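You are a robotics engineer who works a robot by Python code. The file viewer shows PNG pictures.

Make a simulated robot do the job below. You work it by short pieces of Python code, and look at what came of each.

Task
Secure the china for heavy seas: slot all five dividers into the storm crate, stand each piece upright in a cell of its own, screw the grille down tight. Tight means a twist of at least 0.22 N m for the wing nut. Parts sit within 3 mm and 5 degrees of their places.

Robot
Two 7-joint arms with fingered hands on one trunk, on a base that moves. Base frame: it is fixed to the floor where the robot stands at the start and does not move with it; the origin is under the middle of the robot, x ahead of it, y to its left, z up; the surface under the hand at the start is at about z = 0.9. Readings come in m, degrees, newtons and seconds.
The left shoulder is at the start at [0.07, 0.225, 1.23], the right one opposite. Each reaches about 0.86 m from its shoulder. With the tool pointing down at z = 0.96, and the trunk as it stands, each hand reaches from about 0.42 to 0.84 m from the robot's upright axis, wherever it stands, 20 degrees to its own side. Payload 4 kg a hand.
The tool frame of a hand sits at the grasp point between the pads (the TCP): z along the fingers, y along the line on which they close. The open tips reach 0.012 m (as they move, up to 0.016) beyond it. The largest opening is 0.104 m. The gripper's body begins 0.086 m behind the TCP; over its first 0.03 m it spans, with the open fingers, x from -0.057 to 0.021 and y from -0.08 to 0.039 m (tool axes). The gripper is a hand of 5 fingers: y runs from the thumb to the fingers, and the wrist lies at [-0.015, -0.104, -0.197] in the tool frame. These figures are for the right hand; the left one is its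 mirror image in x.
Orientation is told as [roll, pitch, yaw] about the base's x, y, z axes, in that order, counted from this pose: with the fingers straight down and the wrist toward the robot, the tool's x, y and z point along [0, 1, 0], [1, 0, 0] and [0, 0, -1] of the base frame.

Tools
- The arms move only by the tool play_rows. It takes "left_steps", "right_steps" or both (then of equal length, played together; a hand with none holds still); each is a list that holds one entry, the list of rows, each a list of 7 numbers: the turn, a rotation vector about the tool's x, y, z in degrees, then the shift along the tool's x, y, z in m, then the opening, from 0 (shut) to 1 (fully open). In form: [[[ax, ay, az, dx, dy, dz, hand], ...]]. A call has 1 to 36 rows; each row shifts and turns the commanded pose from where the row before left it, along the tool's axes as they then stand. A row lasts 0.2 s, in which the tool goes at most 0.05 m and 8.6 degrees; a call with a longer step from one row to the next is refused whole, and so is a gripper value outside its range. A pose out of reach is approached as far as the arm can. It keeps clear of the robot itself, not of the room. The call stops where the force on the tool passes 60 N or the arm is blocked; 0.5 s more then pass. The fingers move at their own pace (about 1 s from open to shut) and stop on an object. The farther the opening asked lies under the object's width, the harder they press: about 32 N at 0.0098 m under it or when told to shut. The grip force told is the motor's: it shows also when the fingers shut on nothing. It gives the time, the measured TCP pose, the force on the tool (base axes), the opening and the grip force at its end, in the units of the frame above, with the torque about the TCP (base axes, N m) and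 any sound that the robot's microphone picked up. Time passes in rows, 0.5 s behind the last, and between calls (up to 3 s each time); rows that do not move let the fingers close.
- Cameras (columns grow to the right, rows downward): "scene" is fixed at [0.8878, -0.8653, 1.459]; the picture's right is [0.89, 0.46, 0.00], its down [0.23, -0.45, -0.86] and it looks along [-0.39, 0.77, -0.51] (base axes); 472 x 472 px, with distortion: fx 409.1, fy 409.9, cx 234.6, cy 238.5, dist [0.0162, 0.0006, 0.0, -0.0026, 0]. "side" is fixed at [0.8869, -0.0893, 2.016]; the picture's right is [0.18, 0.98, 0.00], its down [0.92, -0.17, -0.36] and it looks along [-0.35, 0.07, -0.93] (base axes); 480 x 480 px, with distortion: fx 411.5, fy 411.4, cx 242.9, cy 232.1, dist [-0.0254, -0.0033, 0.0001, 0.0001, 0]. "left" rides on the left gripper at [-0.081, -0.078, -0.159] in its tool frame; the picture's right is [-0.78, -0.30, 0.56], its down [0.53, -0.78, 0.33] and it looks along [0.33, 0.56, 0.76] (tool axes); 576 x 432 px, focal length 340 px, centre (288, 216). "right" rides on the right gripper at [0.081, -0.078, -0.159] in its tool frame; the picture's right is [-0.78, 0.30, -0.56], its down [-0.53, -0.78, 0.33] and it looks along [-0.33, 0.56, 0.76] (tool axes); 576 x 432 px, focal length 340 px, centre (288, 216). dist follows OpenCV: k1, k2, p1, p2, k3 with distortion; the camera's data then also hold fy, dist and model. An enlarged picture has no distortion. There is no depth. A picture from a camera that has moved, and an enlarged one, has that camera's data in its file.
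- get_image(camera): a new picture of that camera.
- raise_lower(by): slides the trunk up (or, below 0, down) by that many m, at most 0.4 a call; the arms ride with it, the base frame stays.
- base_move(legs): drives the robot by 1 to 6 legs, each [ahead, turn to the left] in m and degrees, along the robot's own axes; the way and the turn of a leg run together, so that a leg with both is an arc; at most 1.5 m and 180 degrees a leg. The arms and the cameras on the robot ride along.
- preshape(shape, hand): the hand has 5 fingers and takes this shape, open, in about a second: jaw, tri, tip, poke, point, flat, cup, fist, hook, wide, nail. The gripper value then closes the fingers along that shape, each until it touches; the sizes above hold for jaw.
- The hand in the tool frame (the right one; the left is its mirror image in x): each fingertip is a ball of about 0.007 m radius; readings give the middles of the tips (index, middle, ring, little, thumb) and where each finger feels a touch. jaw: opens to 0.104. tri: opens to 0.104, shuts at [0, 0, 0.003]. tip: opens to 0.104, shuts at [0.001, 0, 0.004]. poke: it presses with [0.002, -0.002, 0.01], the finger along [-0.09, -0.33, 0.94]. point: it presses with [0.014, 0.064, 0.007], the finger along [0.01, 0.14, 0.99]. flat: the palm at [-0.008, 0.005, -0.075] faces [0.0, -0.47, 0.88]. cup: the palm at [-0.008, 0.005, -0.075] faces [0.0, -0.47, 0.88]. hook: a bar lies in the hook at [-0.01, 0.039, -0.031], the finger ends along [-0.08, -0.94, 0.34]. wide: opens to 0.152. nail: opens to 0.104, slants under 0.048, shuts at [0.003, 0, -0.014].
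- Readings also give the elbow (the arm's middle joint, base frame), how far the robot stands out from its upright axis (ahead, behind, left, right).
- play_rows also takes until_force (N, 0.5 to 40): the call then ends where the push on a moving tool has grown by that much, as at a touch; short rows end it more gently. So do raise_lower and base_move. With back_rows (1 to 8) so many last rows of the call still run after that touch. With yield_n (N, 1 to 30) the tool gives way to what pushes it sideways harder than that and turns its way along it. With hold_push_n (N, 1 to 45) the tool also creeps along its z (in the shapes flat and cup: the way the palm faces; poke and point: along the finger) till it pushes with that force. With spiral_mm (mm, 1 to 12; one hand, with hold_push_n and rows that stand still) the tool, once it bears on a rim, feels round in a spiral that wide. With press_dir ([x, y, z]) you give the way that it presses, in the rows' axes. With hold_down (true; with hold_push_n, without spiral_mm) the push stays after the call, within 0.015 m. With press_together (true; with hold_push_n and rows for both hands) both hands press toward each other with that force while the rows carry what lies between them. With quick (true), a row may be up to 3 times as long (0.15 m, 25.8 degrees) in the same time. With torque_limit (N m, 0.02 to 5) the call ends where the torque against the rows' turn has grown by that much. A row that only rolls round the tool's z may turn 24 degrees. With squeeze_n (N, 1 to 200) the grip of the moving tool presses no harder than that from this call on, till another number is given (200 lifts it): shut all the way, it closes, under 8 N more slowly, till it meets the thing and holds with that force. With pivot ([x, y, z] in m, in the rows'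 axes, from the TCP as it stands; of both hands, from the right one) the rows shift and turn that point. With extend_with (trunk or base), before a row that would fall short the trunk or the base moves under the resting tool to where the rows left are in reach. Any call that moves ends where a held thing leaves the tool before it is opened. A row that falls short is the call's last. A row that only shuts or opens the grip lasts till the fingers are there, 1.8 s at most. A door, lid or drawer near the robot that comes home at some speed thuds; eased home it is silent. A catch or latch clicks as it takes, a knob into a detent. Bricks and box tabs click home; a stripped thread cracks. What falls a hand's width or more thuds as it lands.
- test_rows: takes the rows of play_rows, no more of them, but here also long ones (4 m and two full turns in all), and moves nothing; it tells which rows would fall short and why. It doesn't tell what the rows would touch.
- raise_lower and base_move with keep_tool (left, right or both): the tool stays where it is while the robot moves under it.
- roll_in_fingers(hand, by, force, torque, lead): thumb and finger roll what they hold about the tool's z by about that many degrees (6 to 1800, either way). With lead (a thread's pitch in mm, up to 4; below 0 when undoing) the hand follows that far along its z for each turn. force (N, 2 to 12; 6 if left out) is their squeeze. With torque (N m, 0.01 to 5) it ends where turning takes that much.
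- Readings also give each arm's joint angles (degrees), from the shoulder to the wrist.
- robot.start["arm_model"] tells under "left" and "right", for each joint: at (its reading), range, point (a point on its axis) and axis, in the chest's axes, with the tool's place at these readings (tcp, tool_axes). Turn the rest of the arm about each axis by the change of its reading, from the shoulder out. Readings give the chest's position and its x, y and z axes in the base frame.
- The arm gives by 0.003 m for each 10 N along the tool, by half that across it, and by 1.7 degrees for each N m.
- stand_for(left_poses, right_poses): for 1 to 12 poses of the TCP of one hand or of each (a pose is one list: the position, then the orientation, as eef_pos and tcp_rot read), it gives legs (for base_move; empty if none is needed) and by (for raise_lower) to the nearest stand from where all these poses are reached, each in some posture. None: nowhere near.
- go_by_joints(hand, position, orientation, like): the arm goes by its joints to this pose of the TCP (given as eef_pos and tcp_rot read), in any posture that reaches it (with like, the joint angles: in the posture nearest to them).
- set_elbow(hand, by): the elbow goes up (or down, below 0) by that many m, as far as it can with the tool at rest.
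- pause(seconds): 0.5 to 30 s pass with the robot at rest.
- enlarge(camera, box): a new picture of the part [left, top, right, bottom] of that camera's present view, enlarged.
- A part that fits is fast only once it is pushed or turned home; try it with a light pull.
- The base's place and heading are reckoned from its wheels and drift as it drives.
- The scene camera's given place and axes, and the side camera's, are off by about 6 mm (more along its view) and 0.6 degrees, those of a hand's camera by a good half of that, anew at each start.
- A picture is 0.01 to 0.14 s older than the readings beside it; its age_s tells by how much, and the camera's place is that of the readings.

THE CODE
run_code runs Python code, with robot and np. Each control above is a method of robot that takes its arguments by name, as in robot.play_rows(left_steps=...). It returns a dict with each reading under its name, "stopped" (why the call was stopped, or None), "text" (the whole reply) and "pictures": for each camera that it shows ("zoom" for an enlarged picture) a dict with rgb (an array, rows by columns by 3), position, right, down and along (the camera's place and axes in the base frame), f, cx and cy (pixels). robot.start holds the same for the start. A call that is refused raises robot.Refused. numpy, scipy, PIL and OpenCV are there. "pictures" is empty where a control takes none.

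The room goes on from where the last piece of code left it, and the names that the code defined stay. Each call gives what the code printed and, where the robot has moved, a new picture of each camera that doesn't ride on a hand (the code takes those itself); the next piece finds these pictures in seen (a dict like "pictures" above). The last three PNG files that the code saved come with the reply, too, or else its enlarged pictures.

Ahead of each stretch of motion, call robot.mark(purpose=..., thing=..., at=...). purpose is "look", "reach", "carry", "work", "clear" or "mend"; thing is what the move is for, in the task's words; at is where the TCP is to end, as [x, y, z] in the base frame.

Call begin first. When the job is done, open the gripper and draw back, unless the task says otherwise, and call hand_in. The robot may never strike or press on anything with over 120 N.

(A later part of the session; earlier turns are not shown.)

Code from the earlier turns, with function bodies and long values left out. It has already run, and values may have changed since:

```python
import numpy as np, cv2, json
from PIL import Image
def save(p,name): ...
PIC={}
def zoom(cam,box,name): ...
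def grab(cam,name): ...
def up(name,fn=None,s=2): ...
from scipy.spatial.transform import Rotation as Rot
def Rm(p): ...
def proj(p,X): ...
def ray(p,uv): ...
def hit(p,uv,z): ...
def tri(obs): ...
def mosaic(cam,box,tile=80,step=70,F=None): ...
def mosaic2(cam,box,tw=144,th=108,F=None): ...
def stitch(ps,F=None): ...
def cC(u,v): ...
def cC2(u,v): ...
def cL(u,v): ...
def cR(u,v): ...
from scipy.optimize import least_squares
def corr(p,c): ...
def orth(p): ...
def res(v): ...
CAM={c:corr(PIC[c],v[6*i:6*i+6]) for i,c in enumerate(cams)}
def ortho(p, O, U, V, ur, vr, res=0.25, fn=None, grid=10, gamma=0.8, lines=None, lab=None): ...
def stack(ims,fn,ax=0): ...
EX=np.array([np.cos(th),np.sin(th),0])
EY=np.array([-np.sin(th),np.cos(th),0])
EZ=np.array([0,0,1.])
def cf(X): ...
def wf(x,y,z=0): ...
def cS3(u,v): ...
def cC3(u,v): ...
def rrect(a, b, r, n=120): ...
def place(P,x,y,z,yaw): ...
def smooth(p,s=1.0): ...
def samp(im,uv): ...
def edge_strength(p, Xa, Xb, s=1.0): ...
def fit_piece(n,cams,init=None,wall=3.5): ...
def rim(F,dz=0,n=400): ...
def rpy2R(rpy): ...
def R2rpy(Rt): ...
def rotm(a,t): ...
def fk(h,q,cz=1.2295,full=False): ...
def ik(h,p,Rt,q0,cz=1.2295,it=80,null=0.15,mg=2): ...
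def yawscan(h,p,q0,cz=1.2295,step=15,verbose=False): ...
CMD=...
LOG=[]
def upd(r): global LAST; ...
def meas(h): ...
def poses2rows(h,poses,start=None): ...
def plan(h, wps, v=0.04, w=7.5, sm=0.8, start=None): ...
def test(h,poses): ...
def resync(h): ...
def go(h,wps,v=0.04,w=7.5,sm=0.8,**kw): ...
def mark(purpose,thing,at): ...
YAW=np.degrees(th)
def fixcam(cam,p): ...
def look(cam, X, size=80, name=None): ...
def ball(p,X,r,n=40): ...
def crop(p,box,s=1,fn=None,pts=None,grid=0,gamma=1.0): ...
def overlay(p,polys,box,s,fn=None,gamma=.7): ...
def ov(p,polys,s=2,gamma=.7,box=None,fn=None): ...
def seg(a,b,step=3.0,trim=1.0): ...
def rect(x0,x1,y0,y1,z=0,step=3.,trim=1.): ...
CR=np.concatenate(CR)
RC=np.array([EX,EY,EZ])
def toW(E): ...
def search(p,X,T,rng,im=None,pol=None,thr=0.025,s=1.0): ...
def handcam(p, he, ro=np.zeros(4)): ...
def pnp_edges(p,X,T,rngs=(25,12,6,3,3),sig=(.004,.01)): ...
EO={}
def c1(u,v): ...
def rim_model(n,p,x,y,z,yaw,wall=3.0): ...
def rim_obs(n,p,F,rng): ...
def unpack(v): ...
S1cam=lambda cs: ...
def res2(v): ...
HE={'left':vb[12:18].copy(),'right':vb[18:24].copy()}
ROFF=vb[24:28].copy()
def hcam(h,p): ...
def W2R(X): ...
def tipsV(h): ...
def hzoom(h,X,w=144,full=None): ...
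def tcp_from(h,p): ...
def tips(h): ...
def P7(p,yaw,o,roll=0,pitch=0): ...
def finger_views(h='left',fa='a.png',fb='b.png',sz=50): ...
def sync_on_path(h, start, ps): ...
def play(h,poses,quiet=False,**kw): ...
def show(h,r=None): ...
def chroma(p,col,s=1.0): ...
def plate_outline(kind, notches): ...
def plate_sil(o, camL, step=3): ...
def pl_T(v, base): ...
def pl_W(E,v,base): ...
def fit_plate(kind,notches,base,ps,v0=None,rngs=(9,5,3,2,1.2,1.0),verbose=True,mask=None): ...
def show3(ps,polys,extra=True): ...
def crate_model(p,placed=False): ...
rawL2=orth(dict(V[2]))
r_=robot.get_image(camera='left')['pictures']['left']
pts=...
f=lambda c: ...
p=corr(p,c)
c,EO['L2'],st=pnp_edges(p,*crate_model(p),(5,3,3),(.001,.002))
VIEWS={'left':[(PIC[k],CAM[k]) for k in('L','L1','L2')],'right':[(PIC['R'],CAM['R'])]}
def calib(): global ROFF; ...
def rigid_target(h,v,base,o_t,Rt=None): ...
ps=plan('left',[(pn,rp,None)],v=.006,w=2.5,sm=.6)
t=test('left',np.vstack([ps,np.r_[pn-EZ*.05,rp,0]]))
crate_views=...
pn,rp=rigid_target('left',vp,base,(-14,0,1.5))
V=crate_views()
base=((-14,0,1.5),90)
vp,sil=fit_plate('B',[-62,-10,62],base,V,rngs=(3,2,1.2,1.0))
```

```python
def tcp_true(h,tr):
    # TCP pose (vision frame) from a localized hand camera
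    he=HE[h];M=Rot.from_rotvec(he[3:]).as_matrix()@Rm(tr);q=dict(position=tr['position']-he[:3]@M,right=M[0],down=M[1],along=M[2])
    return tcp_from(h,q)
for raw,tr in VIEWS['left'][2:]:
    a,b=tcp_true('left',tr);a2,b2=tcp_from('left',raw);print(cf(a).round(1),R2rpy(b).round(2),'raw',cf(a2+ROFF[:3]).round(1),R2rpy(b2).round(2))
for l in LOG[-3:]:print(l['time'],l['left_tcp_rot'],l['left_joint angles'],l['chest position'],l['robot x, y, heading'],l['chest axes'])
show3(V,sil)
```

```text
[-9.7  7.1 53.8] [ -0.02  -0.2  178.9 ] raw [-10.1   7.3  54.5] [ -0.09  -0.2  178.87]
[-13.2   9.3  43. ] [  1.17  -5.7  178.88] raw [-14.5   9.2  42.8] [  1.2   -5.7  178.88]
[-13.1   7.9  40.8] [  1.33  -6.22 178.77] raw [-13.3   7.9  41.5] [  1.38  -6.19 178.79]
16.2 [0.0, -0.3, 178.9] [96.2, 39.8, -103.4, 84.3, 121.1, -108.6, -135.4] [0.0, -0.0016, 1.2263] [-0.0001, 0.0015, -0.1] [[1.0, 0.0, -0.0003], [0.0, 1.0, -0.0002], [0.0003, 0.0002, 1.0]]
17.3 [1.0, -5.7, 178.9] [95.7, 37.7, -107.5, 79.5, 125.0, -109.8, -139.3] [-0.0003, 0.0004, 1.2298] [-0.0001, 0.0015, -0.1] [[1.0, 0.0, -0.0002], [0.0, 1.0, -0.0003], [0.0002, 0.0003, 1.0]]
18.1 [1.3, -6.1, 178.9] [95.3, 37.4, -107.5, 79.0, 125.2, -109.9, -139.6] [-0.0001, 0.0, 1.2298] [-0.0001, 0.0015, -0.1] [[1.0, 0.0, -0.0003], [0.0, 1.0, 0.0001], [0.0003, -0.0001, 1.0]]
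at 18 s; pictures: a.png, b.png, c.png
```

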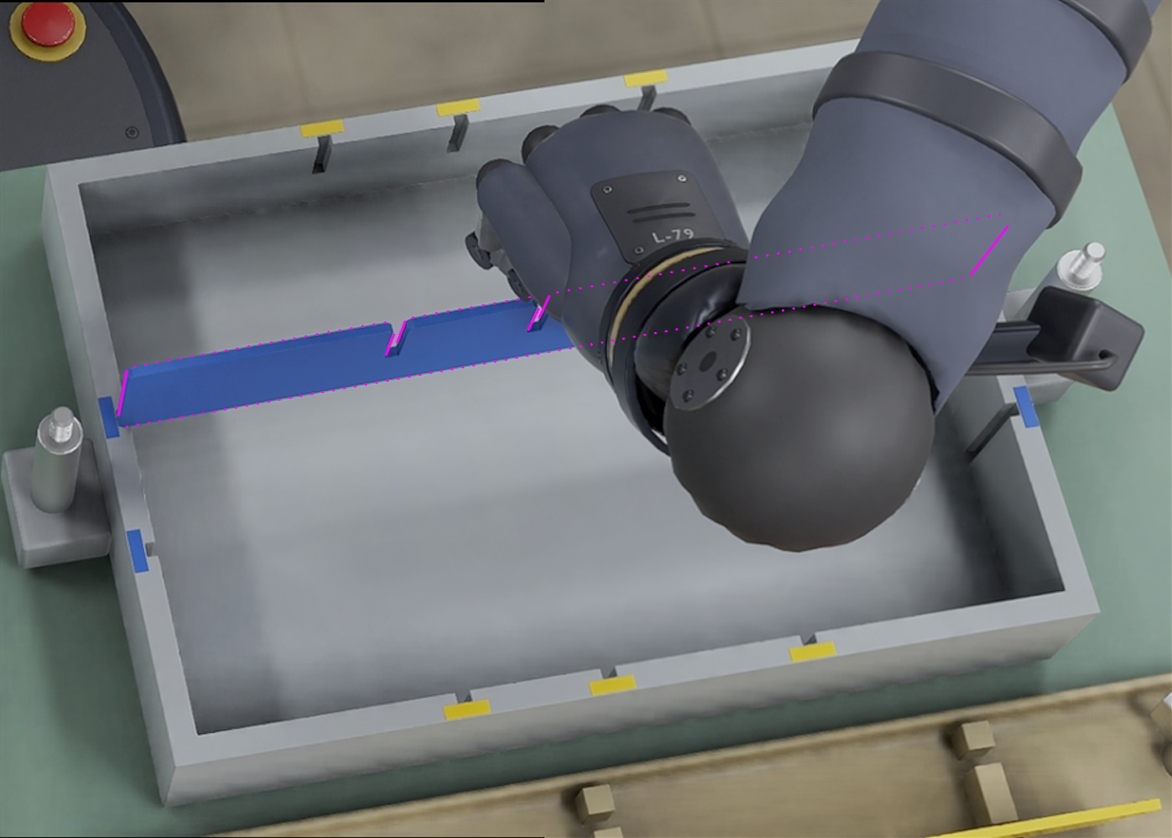

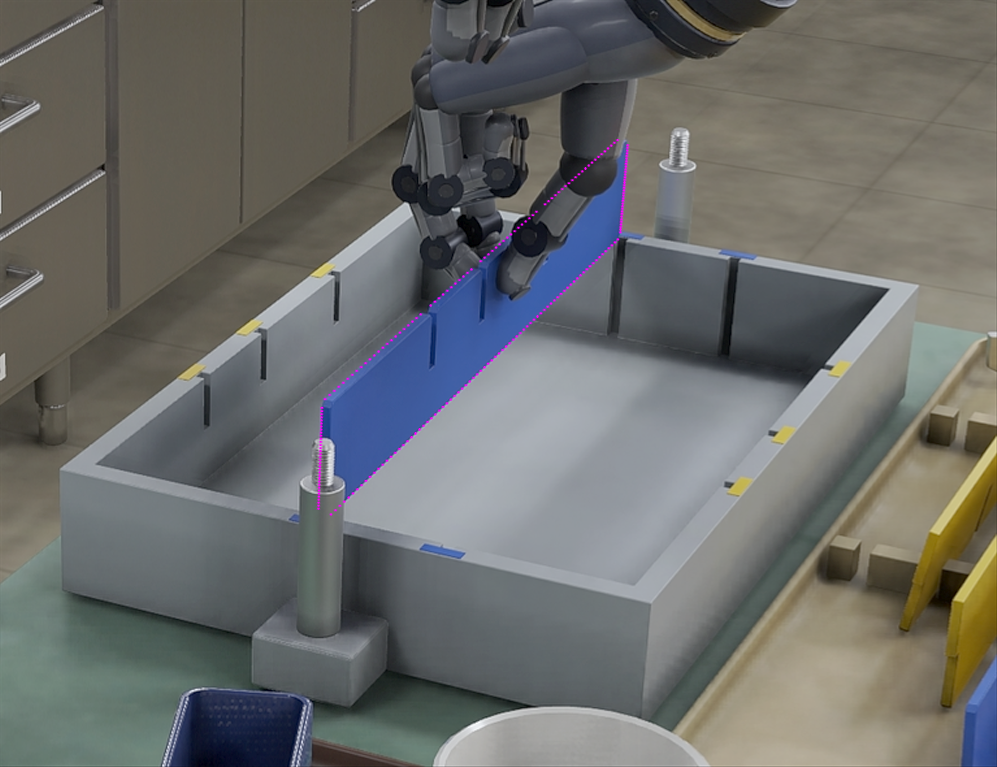

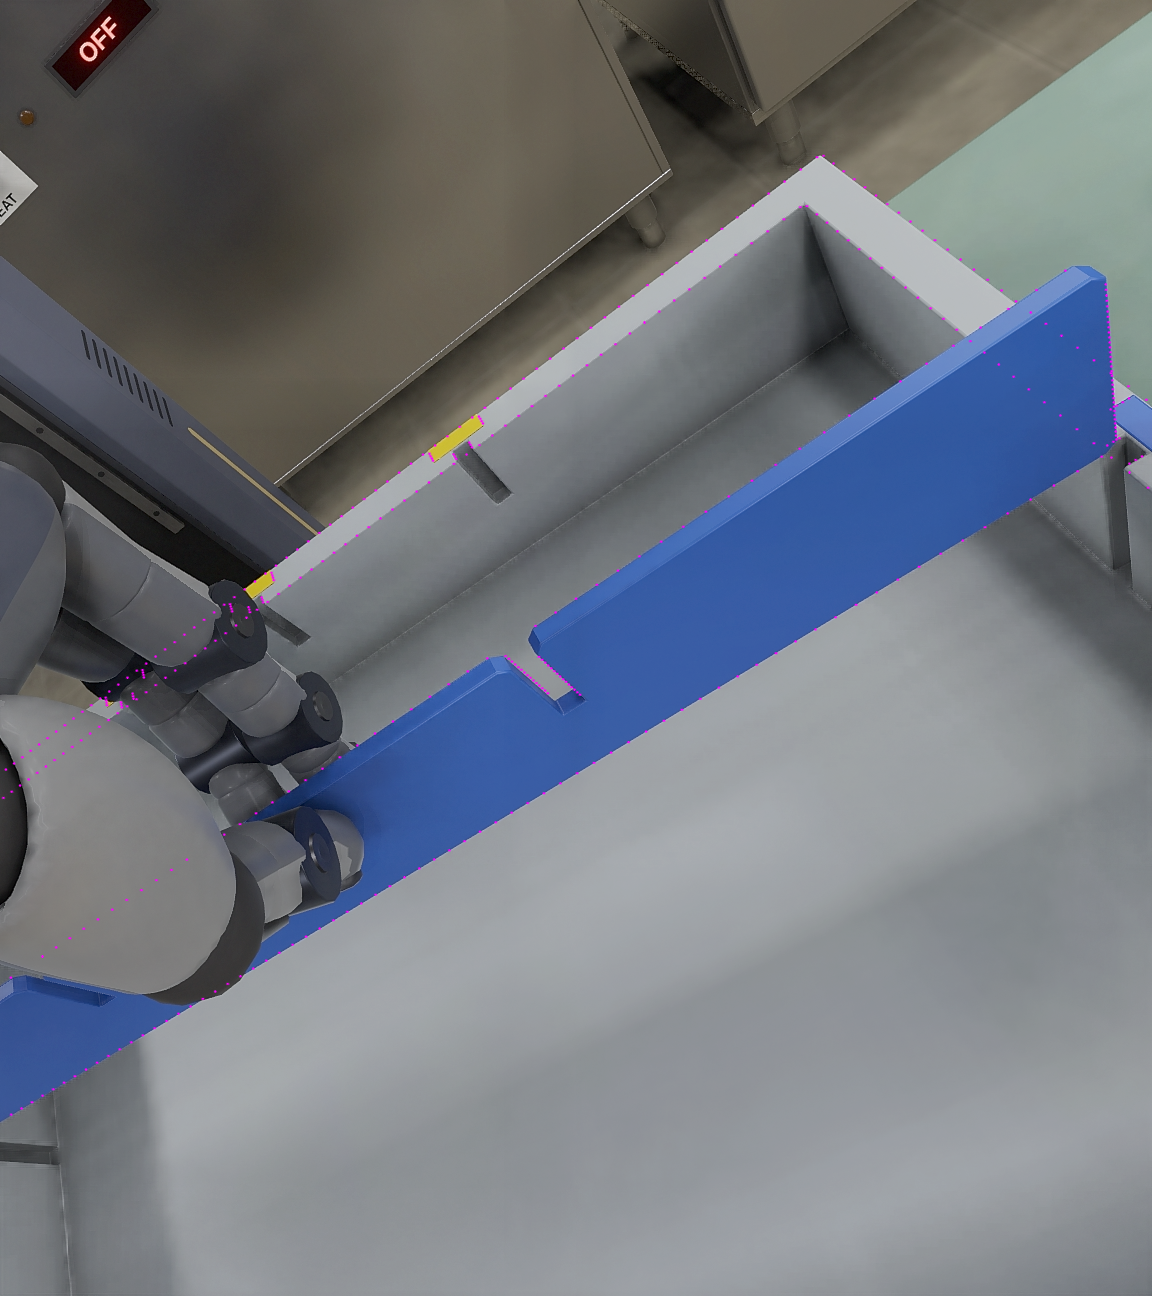

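```python
pn,rp=rigid_target('left',vp,base,(-14,0,1.8))
c0=np.r_[CMD['left']['p'],CMD['left']['rpy'],0];c1=np.r_[pn,rp,0]
r=play('left',[(c0+c1)/2,c1])
V=crate_views();base=((-14,0,1.8),90)
vp,sil=fit_plate('B',[-62,-10,62],base,V,rngs=(5,3,2,1.2,1.0))
a,b=tcp_true('left',V[2]);print(cf(a).round(1),R2rpy(b).round(2))
def thumb(): Image.fromarray(cv2.resize(V[1]['rgb'],None,fx=.6,fy=.6,interpolation=cv2.INTER_AREA)).save('a.png')
thumb()
```

```text
left t 18.7 cmd(crate) [-15.3   9.   42.1] [   0.81   -5.74 -182.42] dev [ 0.1 -0.8 -0.1] [-0.3  0.1  0.1] F [1.0, -0.6, -0.5] M [0.04, 0.0, 0.0] w 0.0 grip 31.9 touch [[-0.0082, 0.0011, 0.0035], [0.0084, 0.0003, 0.0032], None, None, [-0.0005, -0.0036, 0.0022]]  []
hand cam corr [ 0.9  1.2 -0.5] [ 0.02 -0.02  0.26] (np.int64(283), np.float64(0.5634149160771749))
  n 178 med 0.04 mad 0.10;  n 181 med -0.06 mad 0.16;  n 199 med 0.01 mad 0.04;
 v [ 0.32  0.1   0.4  -0.03  0.02  0.07] bottom ends [ -13.5 -158.7    2.3] [-13.9 158.9   2.1] top mid [-13.7   0.1  47.2]
[-13.1   9.5  41.7] [  1.06  -5.84 177.83]
at 19 s; pictures: scene, side, a.png
```

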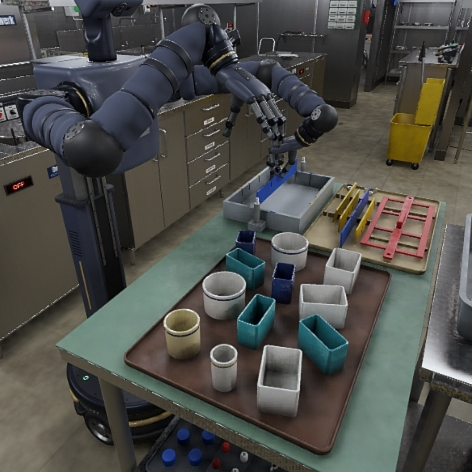

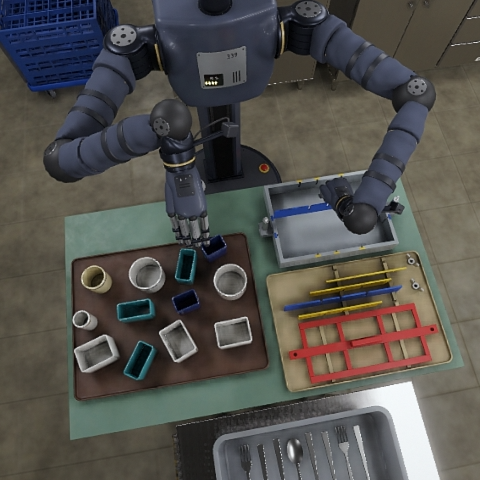

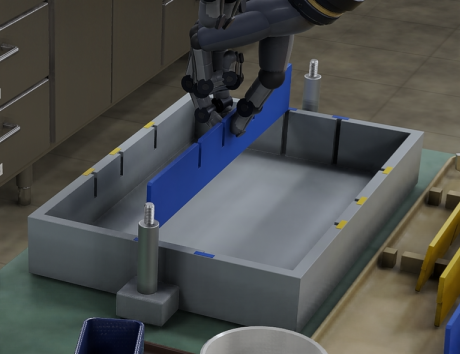

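```python
def down(h,dzs,dx=0,dy=0,**kw):
    c=np.r_[CMD[h]['p'],CMD[h]['rpy'],CMD[h]['o']];ps=[]
    for dz in dzs:
        q=c.copy();q[:3]+=(-dz*EZ+dx*EX+dy*EY)/1000;ps.append(q)
    return play(h,ps,**kw)
r=down('left',[1,2.5,4.5,7],dx=-.3,until_force=3)
V=crate_views(hand=False);base=((-14,0,-4),90)
vp,sil=fit_plate('B',[-62,-10,62],base,V,rngs=(6,3,2,1.2,1.0));show3(V,sil)
```

```text
left t 20.0 cmd(crate) [-15.6   9.   35.1] [   0.81   -5.74 -182.42] dev [-0.3  0.6 -0.6] [-0.3  0.2  0.1] F [0.6, 0.7, -0.7] M [-0.04, 0.0, 0.05] w 0.0 grip 31.9 touch [[-0.009, 0.0011, 0.0034], [0.0088, 0.0004, 0.0028], None, None, [-0.0001, -0.0027, 0.003]]  []
  n 157 med 0.04 mad 0.06;  n 197 med -0.04 mad 0.05;
 v [ 0.09 -0.44 -0.85 -0.44  0.11 -0.12] bottom ends [ -14.2 -159.2   -3.6] [-13.6 158.4  -6.1] top mid [-13.8  -0.1  40.1]
at 20 s; pictures: scene, side, a.png, b.png
```

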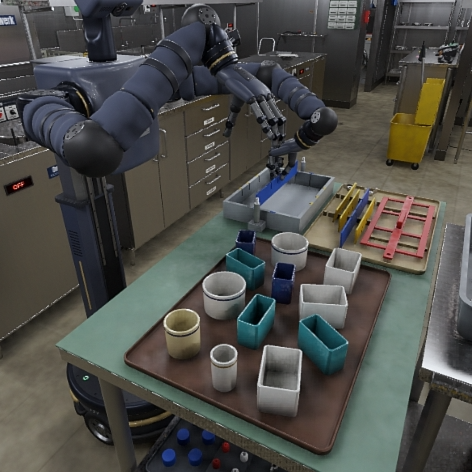

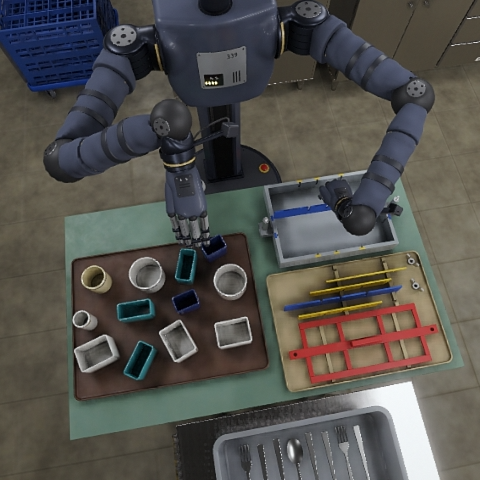

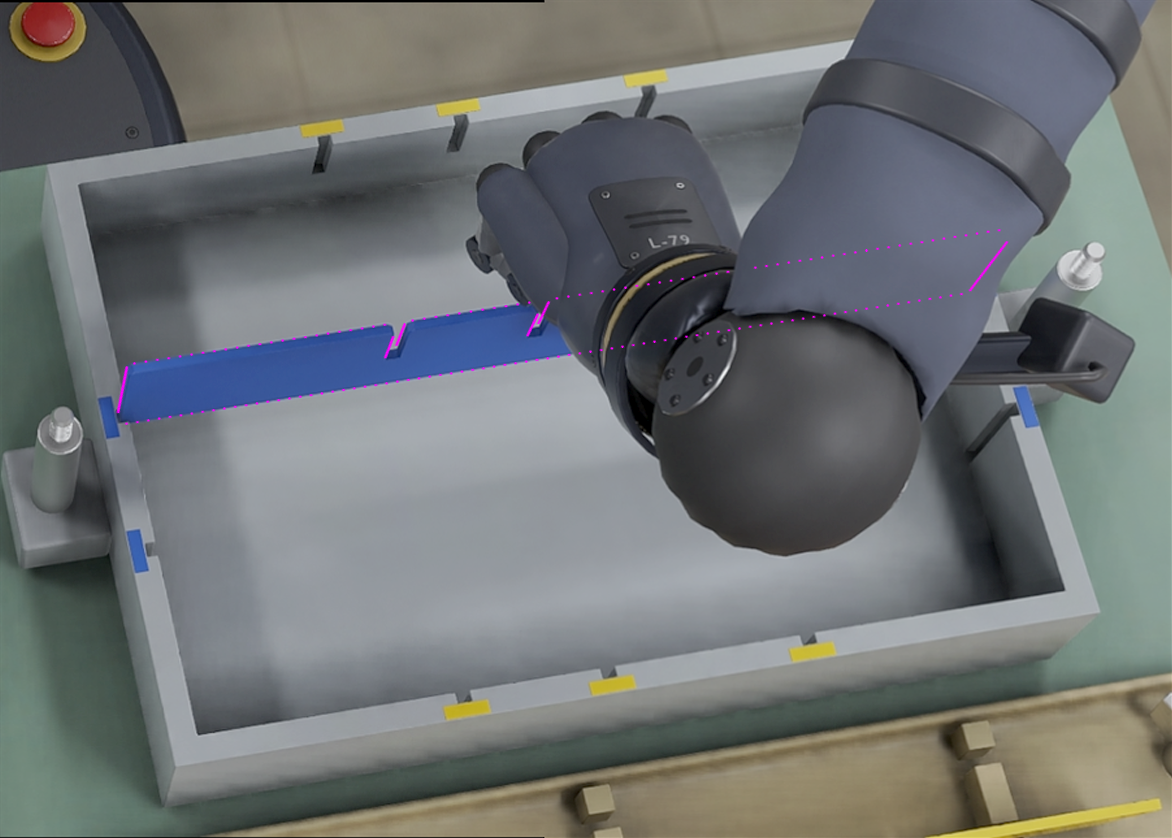

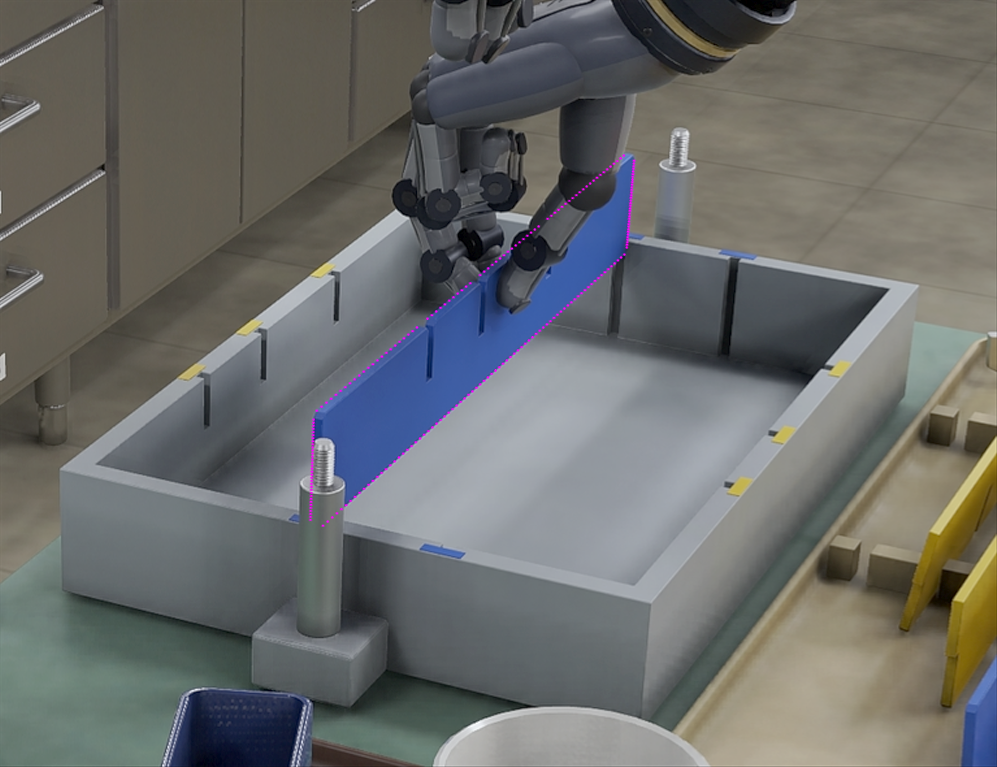

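```python
mark('work','divider (near blue)',CMD['left']['p']-EZ*.040)
r=down('left',[4,9,14,19,24,29,33,36,38.5,40.5,42],until_force=6)
V=crate_views(hand=False);base=((-14,0,-45),90)
vp,sil=fit_plate('B',[-62,-10,62],base,V,rngs=(4,3,2,1.2,1.0));show3(V,sil)
```

```text
left t 22.5 cmd(crate) [-15.6   9.   -6.9] [   0.81   -5.74 -182.42] dev [ 0.1 -1.1  1.7] [-0.3  0.1  0.1] F [0.1, -0.1, 2.5] M [-0.02, -0.03, 0.02] w 0.0 grip 31.0 touch [[-0.009, 0.0007, 0.003], [0.0089, 0.0, 0.0035], None, None, [0.0002, -0.0036, 0.0026]]  []
  n 138 med 0.04 mad 0.06;  n 158 med -0.02 mad 0.04;
 v [-0.34 -0.49 -0.41 -0.11  0.11 -0.04] bottom ends [ -14.5 -159.3  -45.1] [-14.2 158.3 -45.7] top mid [-14.3  -0.4  -0.4]
at 23 s; pictures: scene, side, a.png, b.png
```

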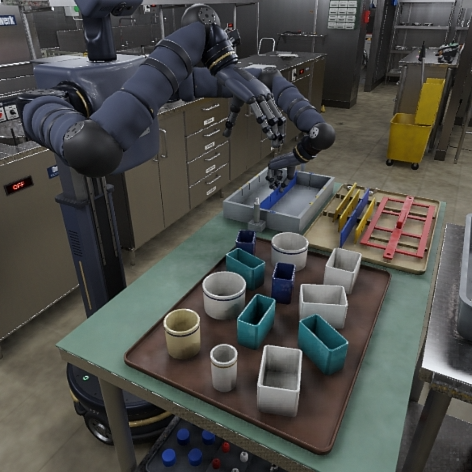

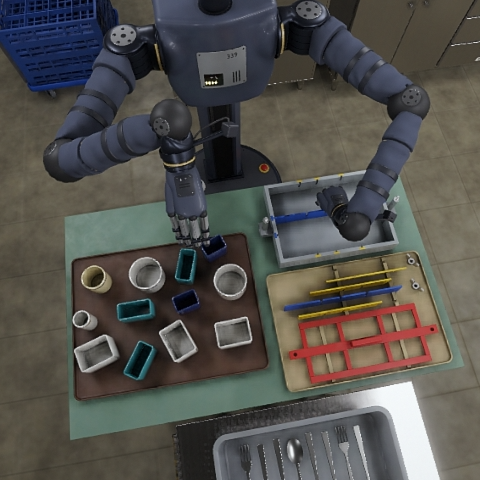

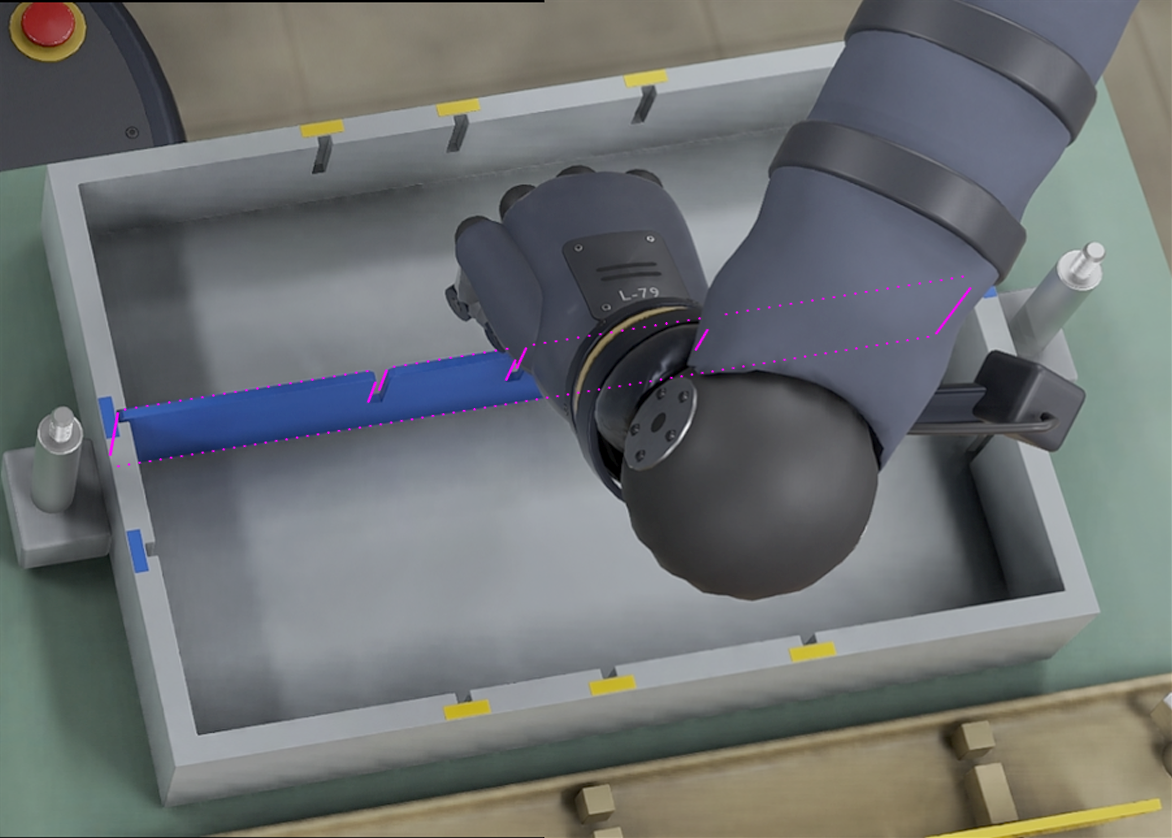

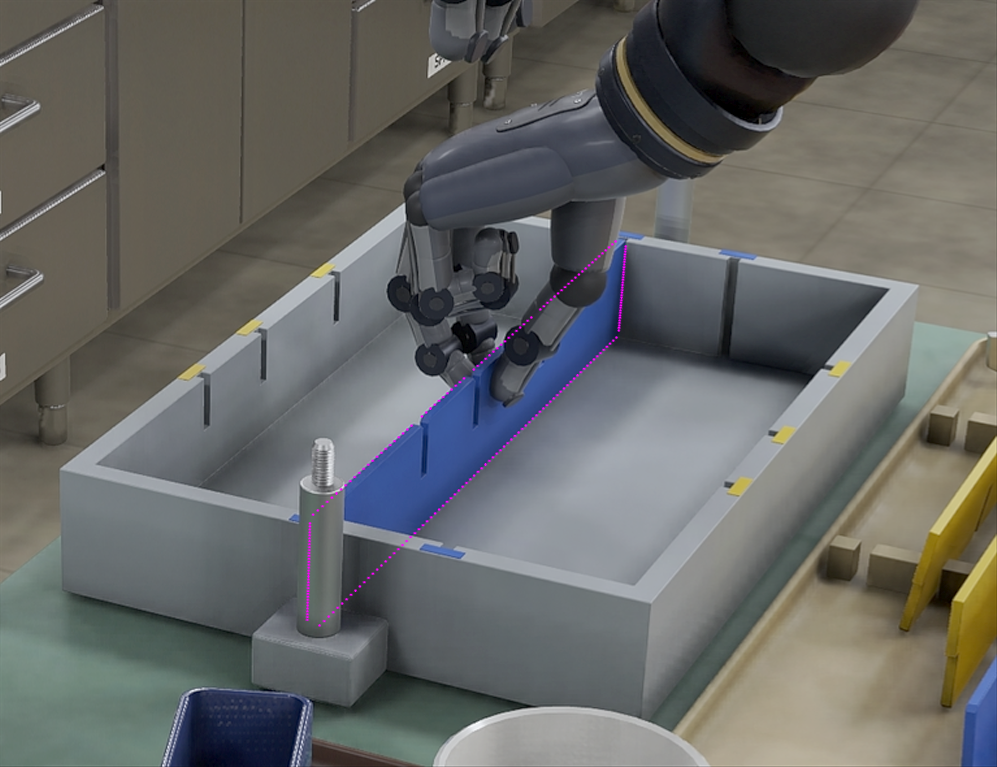

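```python
def rack_views(): return [fixcam('side',mosaic('side',[278,250,415,330])),fixcam('scene',mosaic('scene',[305,172,385,255]))]
VR=rack_views()
RK={'Y1':('Y',[-14,38],((180.5,55.3,-50),90),[0,0,0,0,11,0]),'Y2':('Y',[-14,38],((210.2,5.6,-50),90),None),'B2':('B',[-62,-10,62],((236.2,-19,-50),90),[0,0,0,0,-2.7,0]),'Y3':('Y',[-38,14],((265,-36.6,-50),90),None)}
RP={};sils=[[],[]]
for n,(k,nt,b,v0_) in RK.items():
    print(n);RP[n],s=fit_plate(k,nt,b,VR,v0=v0_,rngs=(3,2,1.2,1.0));sils[0].append(s[0]);sils[1].append(s[1])
ov(VR[0],sils[0],1.6,fn='a.png');ov(VR[1],sils[1],2.2,fn='b.png');
```

```text
Y1
  n 179 med 0.04 mad 0.08;  n 155 med -0.05 mad 0.09;
 v [-1.06  1.21 -0.42 -0.05 10.01  0.01] bottom ends [179.5 -54.5 -50.3] [179.4 167.5 -50.5] top mid [187.3  56.5  -6.1]
Y2
  n 145 med -0.05 mad 0.07;  n 164 med 0.03 mad 0.04;
 v [-0.27  0.17 -0.   -0.11  0.16 -0.01] bottom ends [ 209.9 -105.2  -49.8] [209.9 116.8 -50.2] top mid [210.1   5.8  -5. ]
B2
  n 257 med -0.04 mad 0.07;  n 245 med 0.02 mad 0.04;
 v [ 0.89  0.18  0.22  0.06 -3.73  0.02] bottom ends [ 237.2 -177.6  -49.9] [237.  140.  -49.6] top mid [234.2 -18.9  -4.9]
Y3
  n 170 med 0.00 mad 0.04;  n 161 med -0.00 mad 0.04;
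 v [-0.27  0.05 -0.24 -0.15  0.19  0.04] bottom ends [ 264.8 -147.6  -49.9] [264.7  74.4 -50.5] top mid [264.9 -36.4  -5.2]
at 23 s; pictures: a.png, b.png
```

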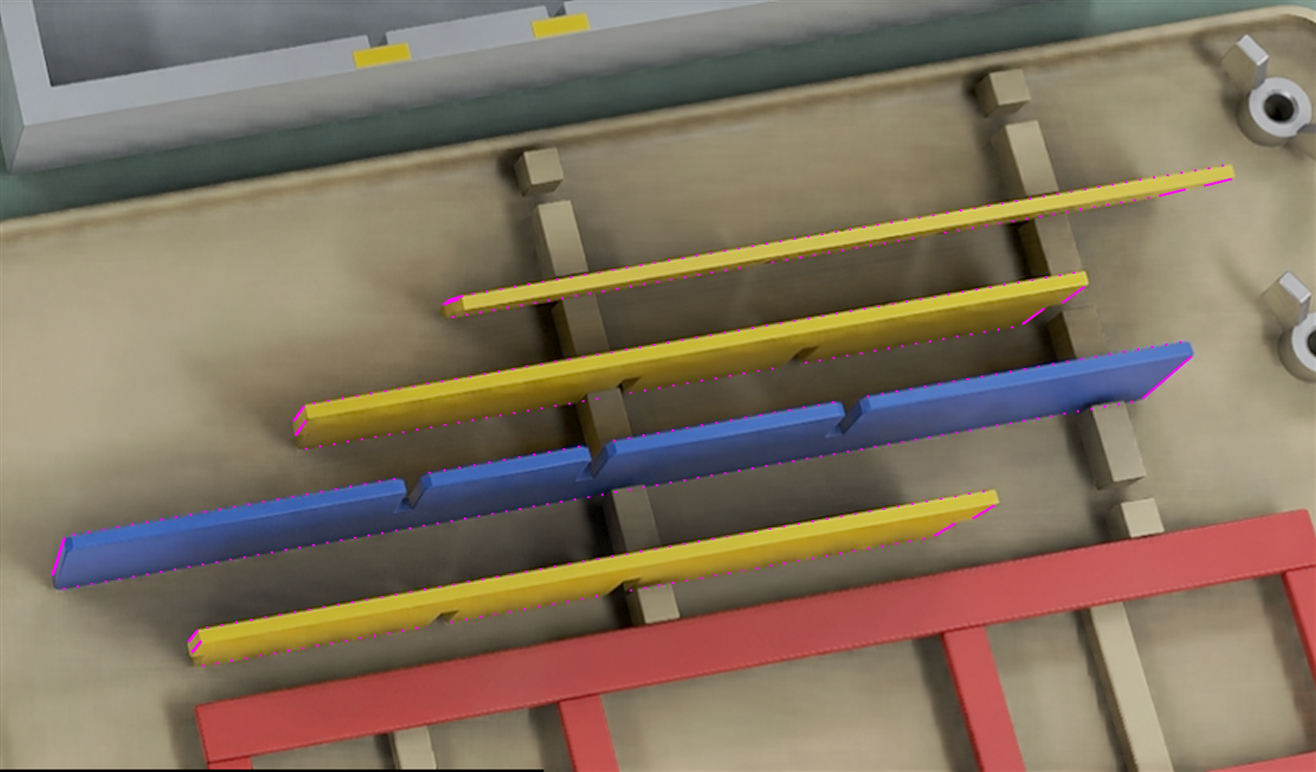

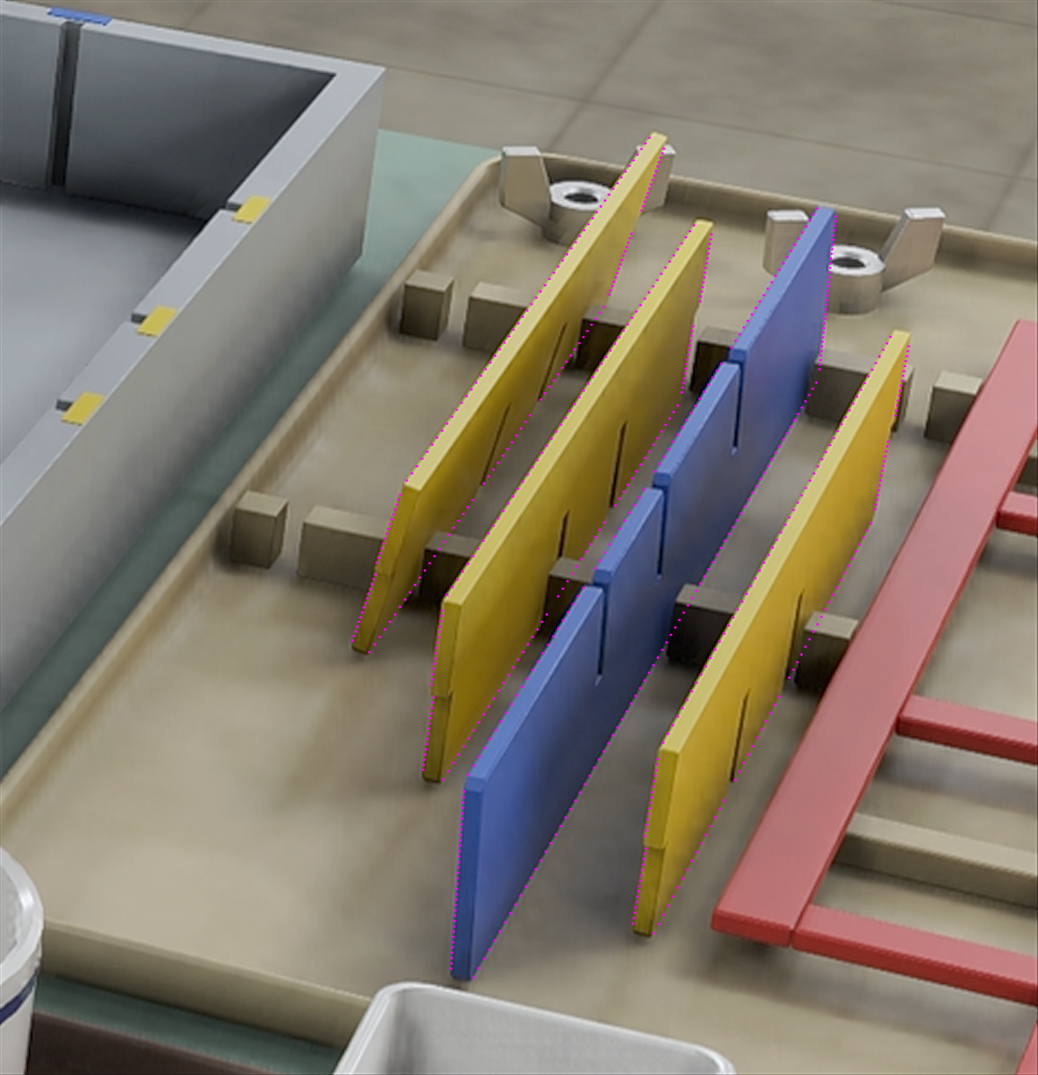

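```python
c=np.r_[CMD['left']['p'],CMD['left']['rpy'],0.12]
mark('clear','divider (near blue)',c[:3]+EZ*.03)
r=play('left',[c])
p0=c[:3];g=W2R(wf(234.4,-10.5,8))
wps=[(p0+EZ*.02,None,None,.015),(p0+EZ*.05,[0,-4,YAW-170],None),(W2R(wf(170,-8,60)),[0,-6,YAW-25],None),(W2R(wf(234.4,-10.5,28)),[0,-8,YAW],None),(g,None,None,.012)]
ps=plan('left',wps,v=.04,w=8.2);t=test('left',np.vstack([ps,np.r_[g-EZ*.02,0,-8,YAW,.12]]));print(len(ps),t)
if t.startswith('every row'):
    mark('reach','divider (far blue)',g-EZ*.0165)
    r=play('left',ps);print(r['left_joint angles'],r['left_fingertips'],cf(tipsV('left')))
    finger_views()
```

```text
left t 23.8 cmd(crate) [-15.6   9.   -6.9] [   0.81   -5.74 -182.42] dev [-0.7  0.9 -0.7] [-0.3  0.2  0.1] F [0.2, 1.0, -0.8] M [0.02, 0.02, -0.03] w 0.0134 grip 0.0 touch None  [('left_mean force', [0.18, -0.06, 1.32]), ('right_mean force', [-0.03, -0.23, -0.03])]
28 every row is in reach
left fingertips at the last pose, as now bent (base frame): [[0.725, 0.212, 0.939], [0.725, 0.23, 0.939], [0.697, 0.247, 0.996], [0.696, 0.259, 1.002], [0.698, 0.222, 0.936]]
left t 29.7 cmd(crate) [234.4 -10.5   8. ] [ 0.   -8.   -0.83] dev [-0.9  0.5 -0.2] [-0.  -0.2 -0.1] F [0.1, 0.5, -0.1] M [-0.01, 0.04, 0.0] w 0.0135 grip 0.1 touch None  []
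[99.5, 35.5, -121.7, 79.4, 57.4, -37.3, 68.3] [[-0.0091, 0.0125, 0.0045], [0.0077, 0.0129, 0.0042], [0.0246, -0.0072, -0.0562], [0.0373, -0.0081, -0.062], [0.0005, -0.0153, 0.0043]] [[247.4046 -19.6      5.2835]
 [247.759   -2.8      5.6362]
 [219.4485  14.1     62.651 ]
 [217.7501  26.8     68.2693]
 [219.8473 -10.       1.6125]]
at 30 s; pictures: scene, side, a.png, b.png
```

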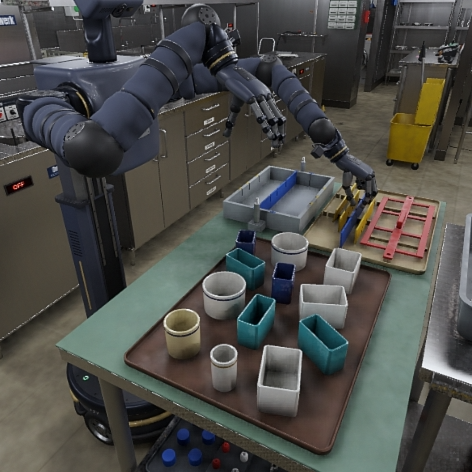

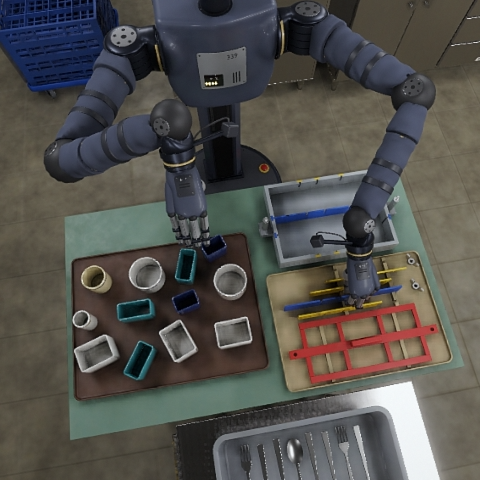

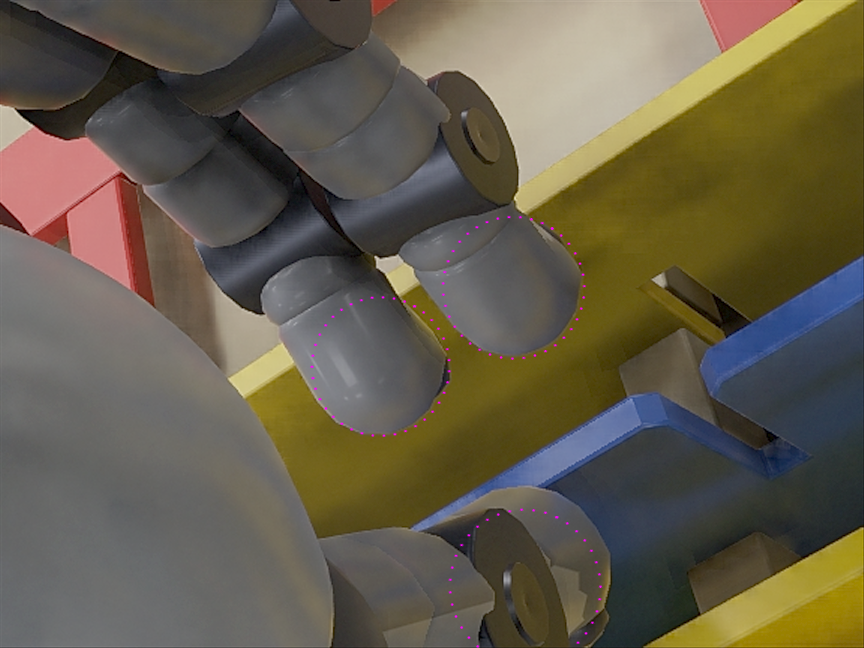

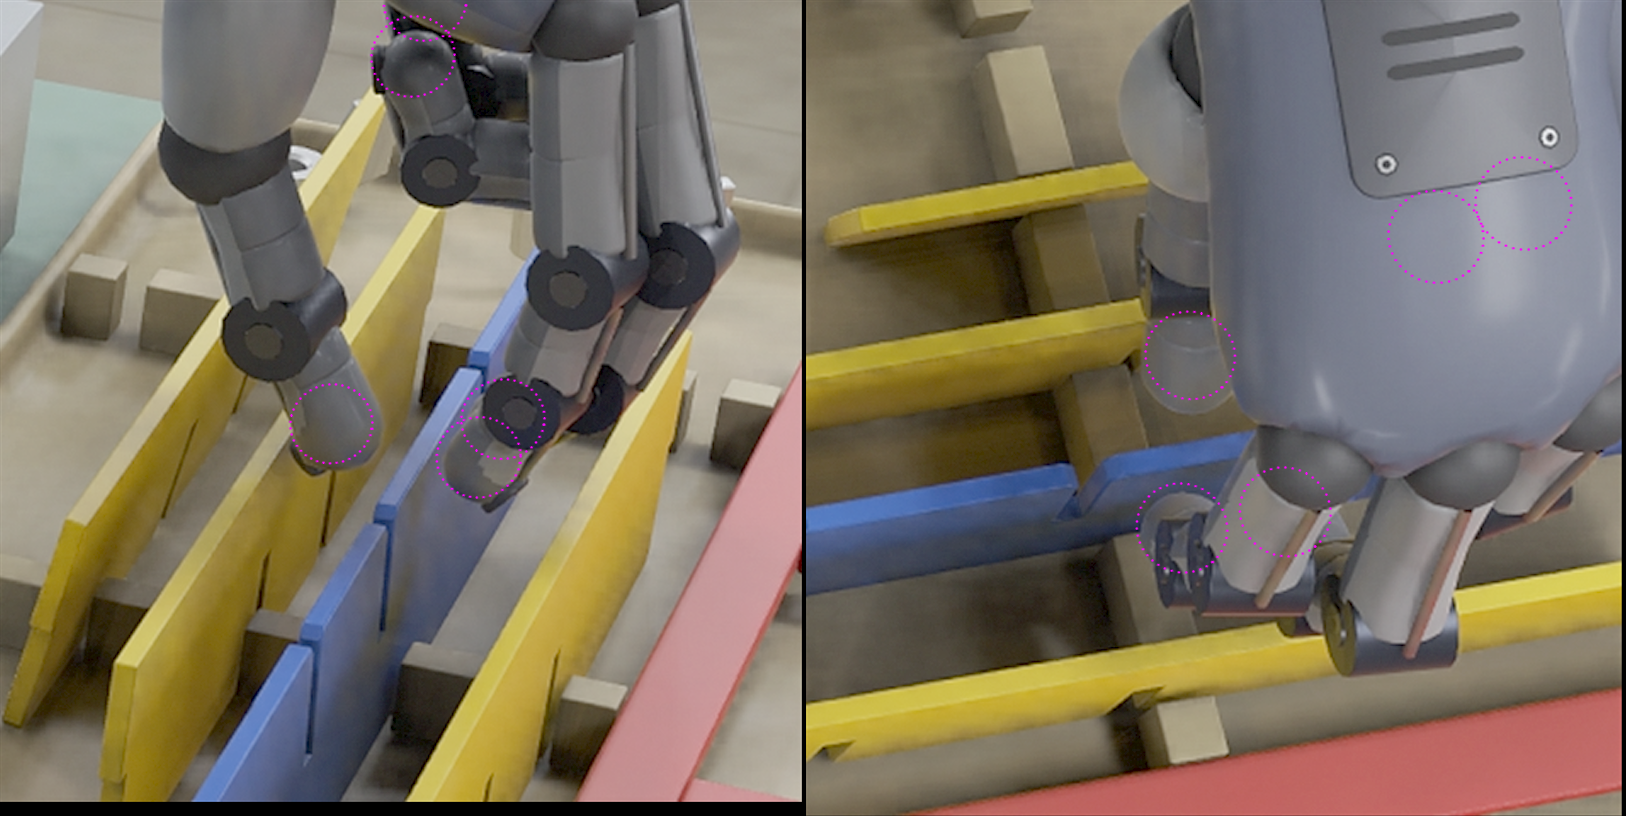

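```python
def Pc(x,y,z,yaw,o,pitch=0,roll=0): return np.r_[W2R(wf(x,y,z)),roll,pitch,yaw,o]
ps=[Pc(235,-10.5,z,YAW,.088,-8) for z in(7.5,6.5,4,0,-4,-8)]
r=play('left',ps,until_force=5);print(r['left_fingertips'])
if not r['stopped']:
    r=play('left',[Pc(235.4,-10.5,-8.3,YAW,0,-8)]*3)
finger_views()
```

```text
left t 31.6 cmd(crate) [235.  -10.5  -8. ] [ 0.   -8.   -0.83] dev [ 0.4 -0.2 -0.7] [ 0.1 -0.1 -0.1] F [-0.1, 0.7, -0.1] M [0.0, -0.01, 0.01] w 0.0087 grip 0.0 touch None  []
[[-0.0079, 0.0112, 0.0034], [0.0088, 0.0125, 0.0043], [0.0245, -0.0071, -0.0543], [0.0363, -0.0078, -0.0619], [-0.0006, -0.0126, 0.0031]]
left t 32.9 cmd(crate) [235.4 -10.5  -8.3] [ 0.   -8.   -0.83] dev [-0.5 -0.9 -0.5] [ 0.1 -0.1 -0.1] F [-0.7, 0.1, 0.0] M [0.04, 0.02, -0.03] w 0.0002 grip 32.2 touch [[-0.0074, 0.0029, 0.0021], [0.0084, 0.0031, 0.0023], None, None, [-0.0014, -0.0014, 0.0035]]  [('left_mean force', [-0.05, 0.05, -0.07]), ('right_mean force', [-0.1, -0.16, -0.04])]
at 33 s; pictures: scene, side, a.png, b.png
```

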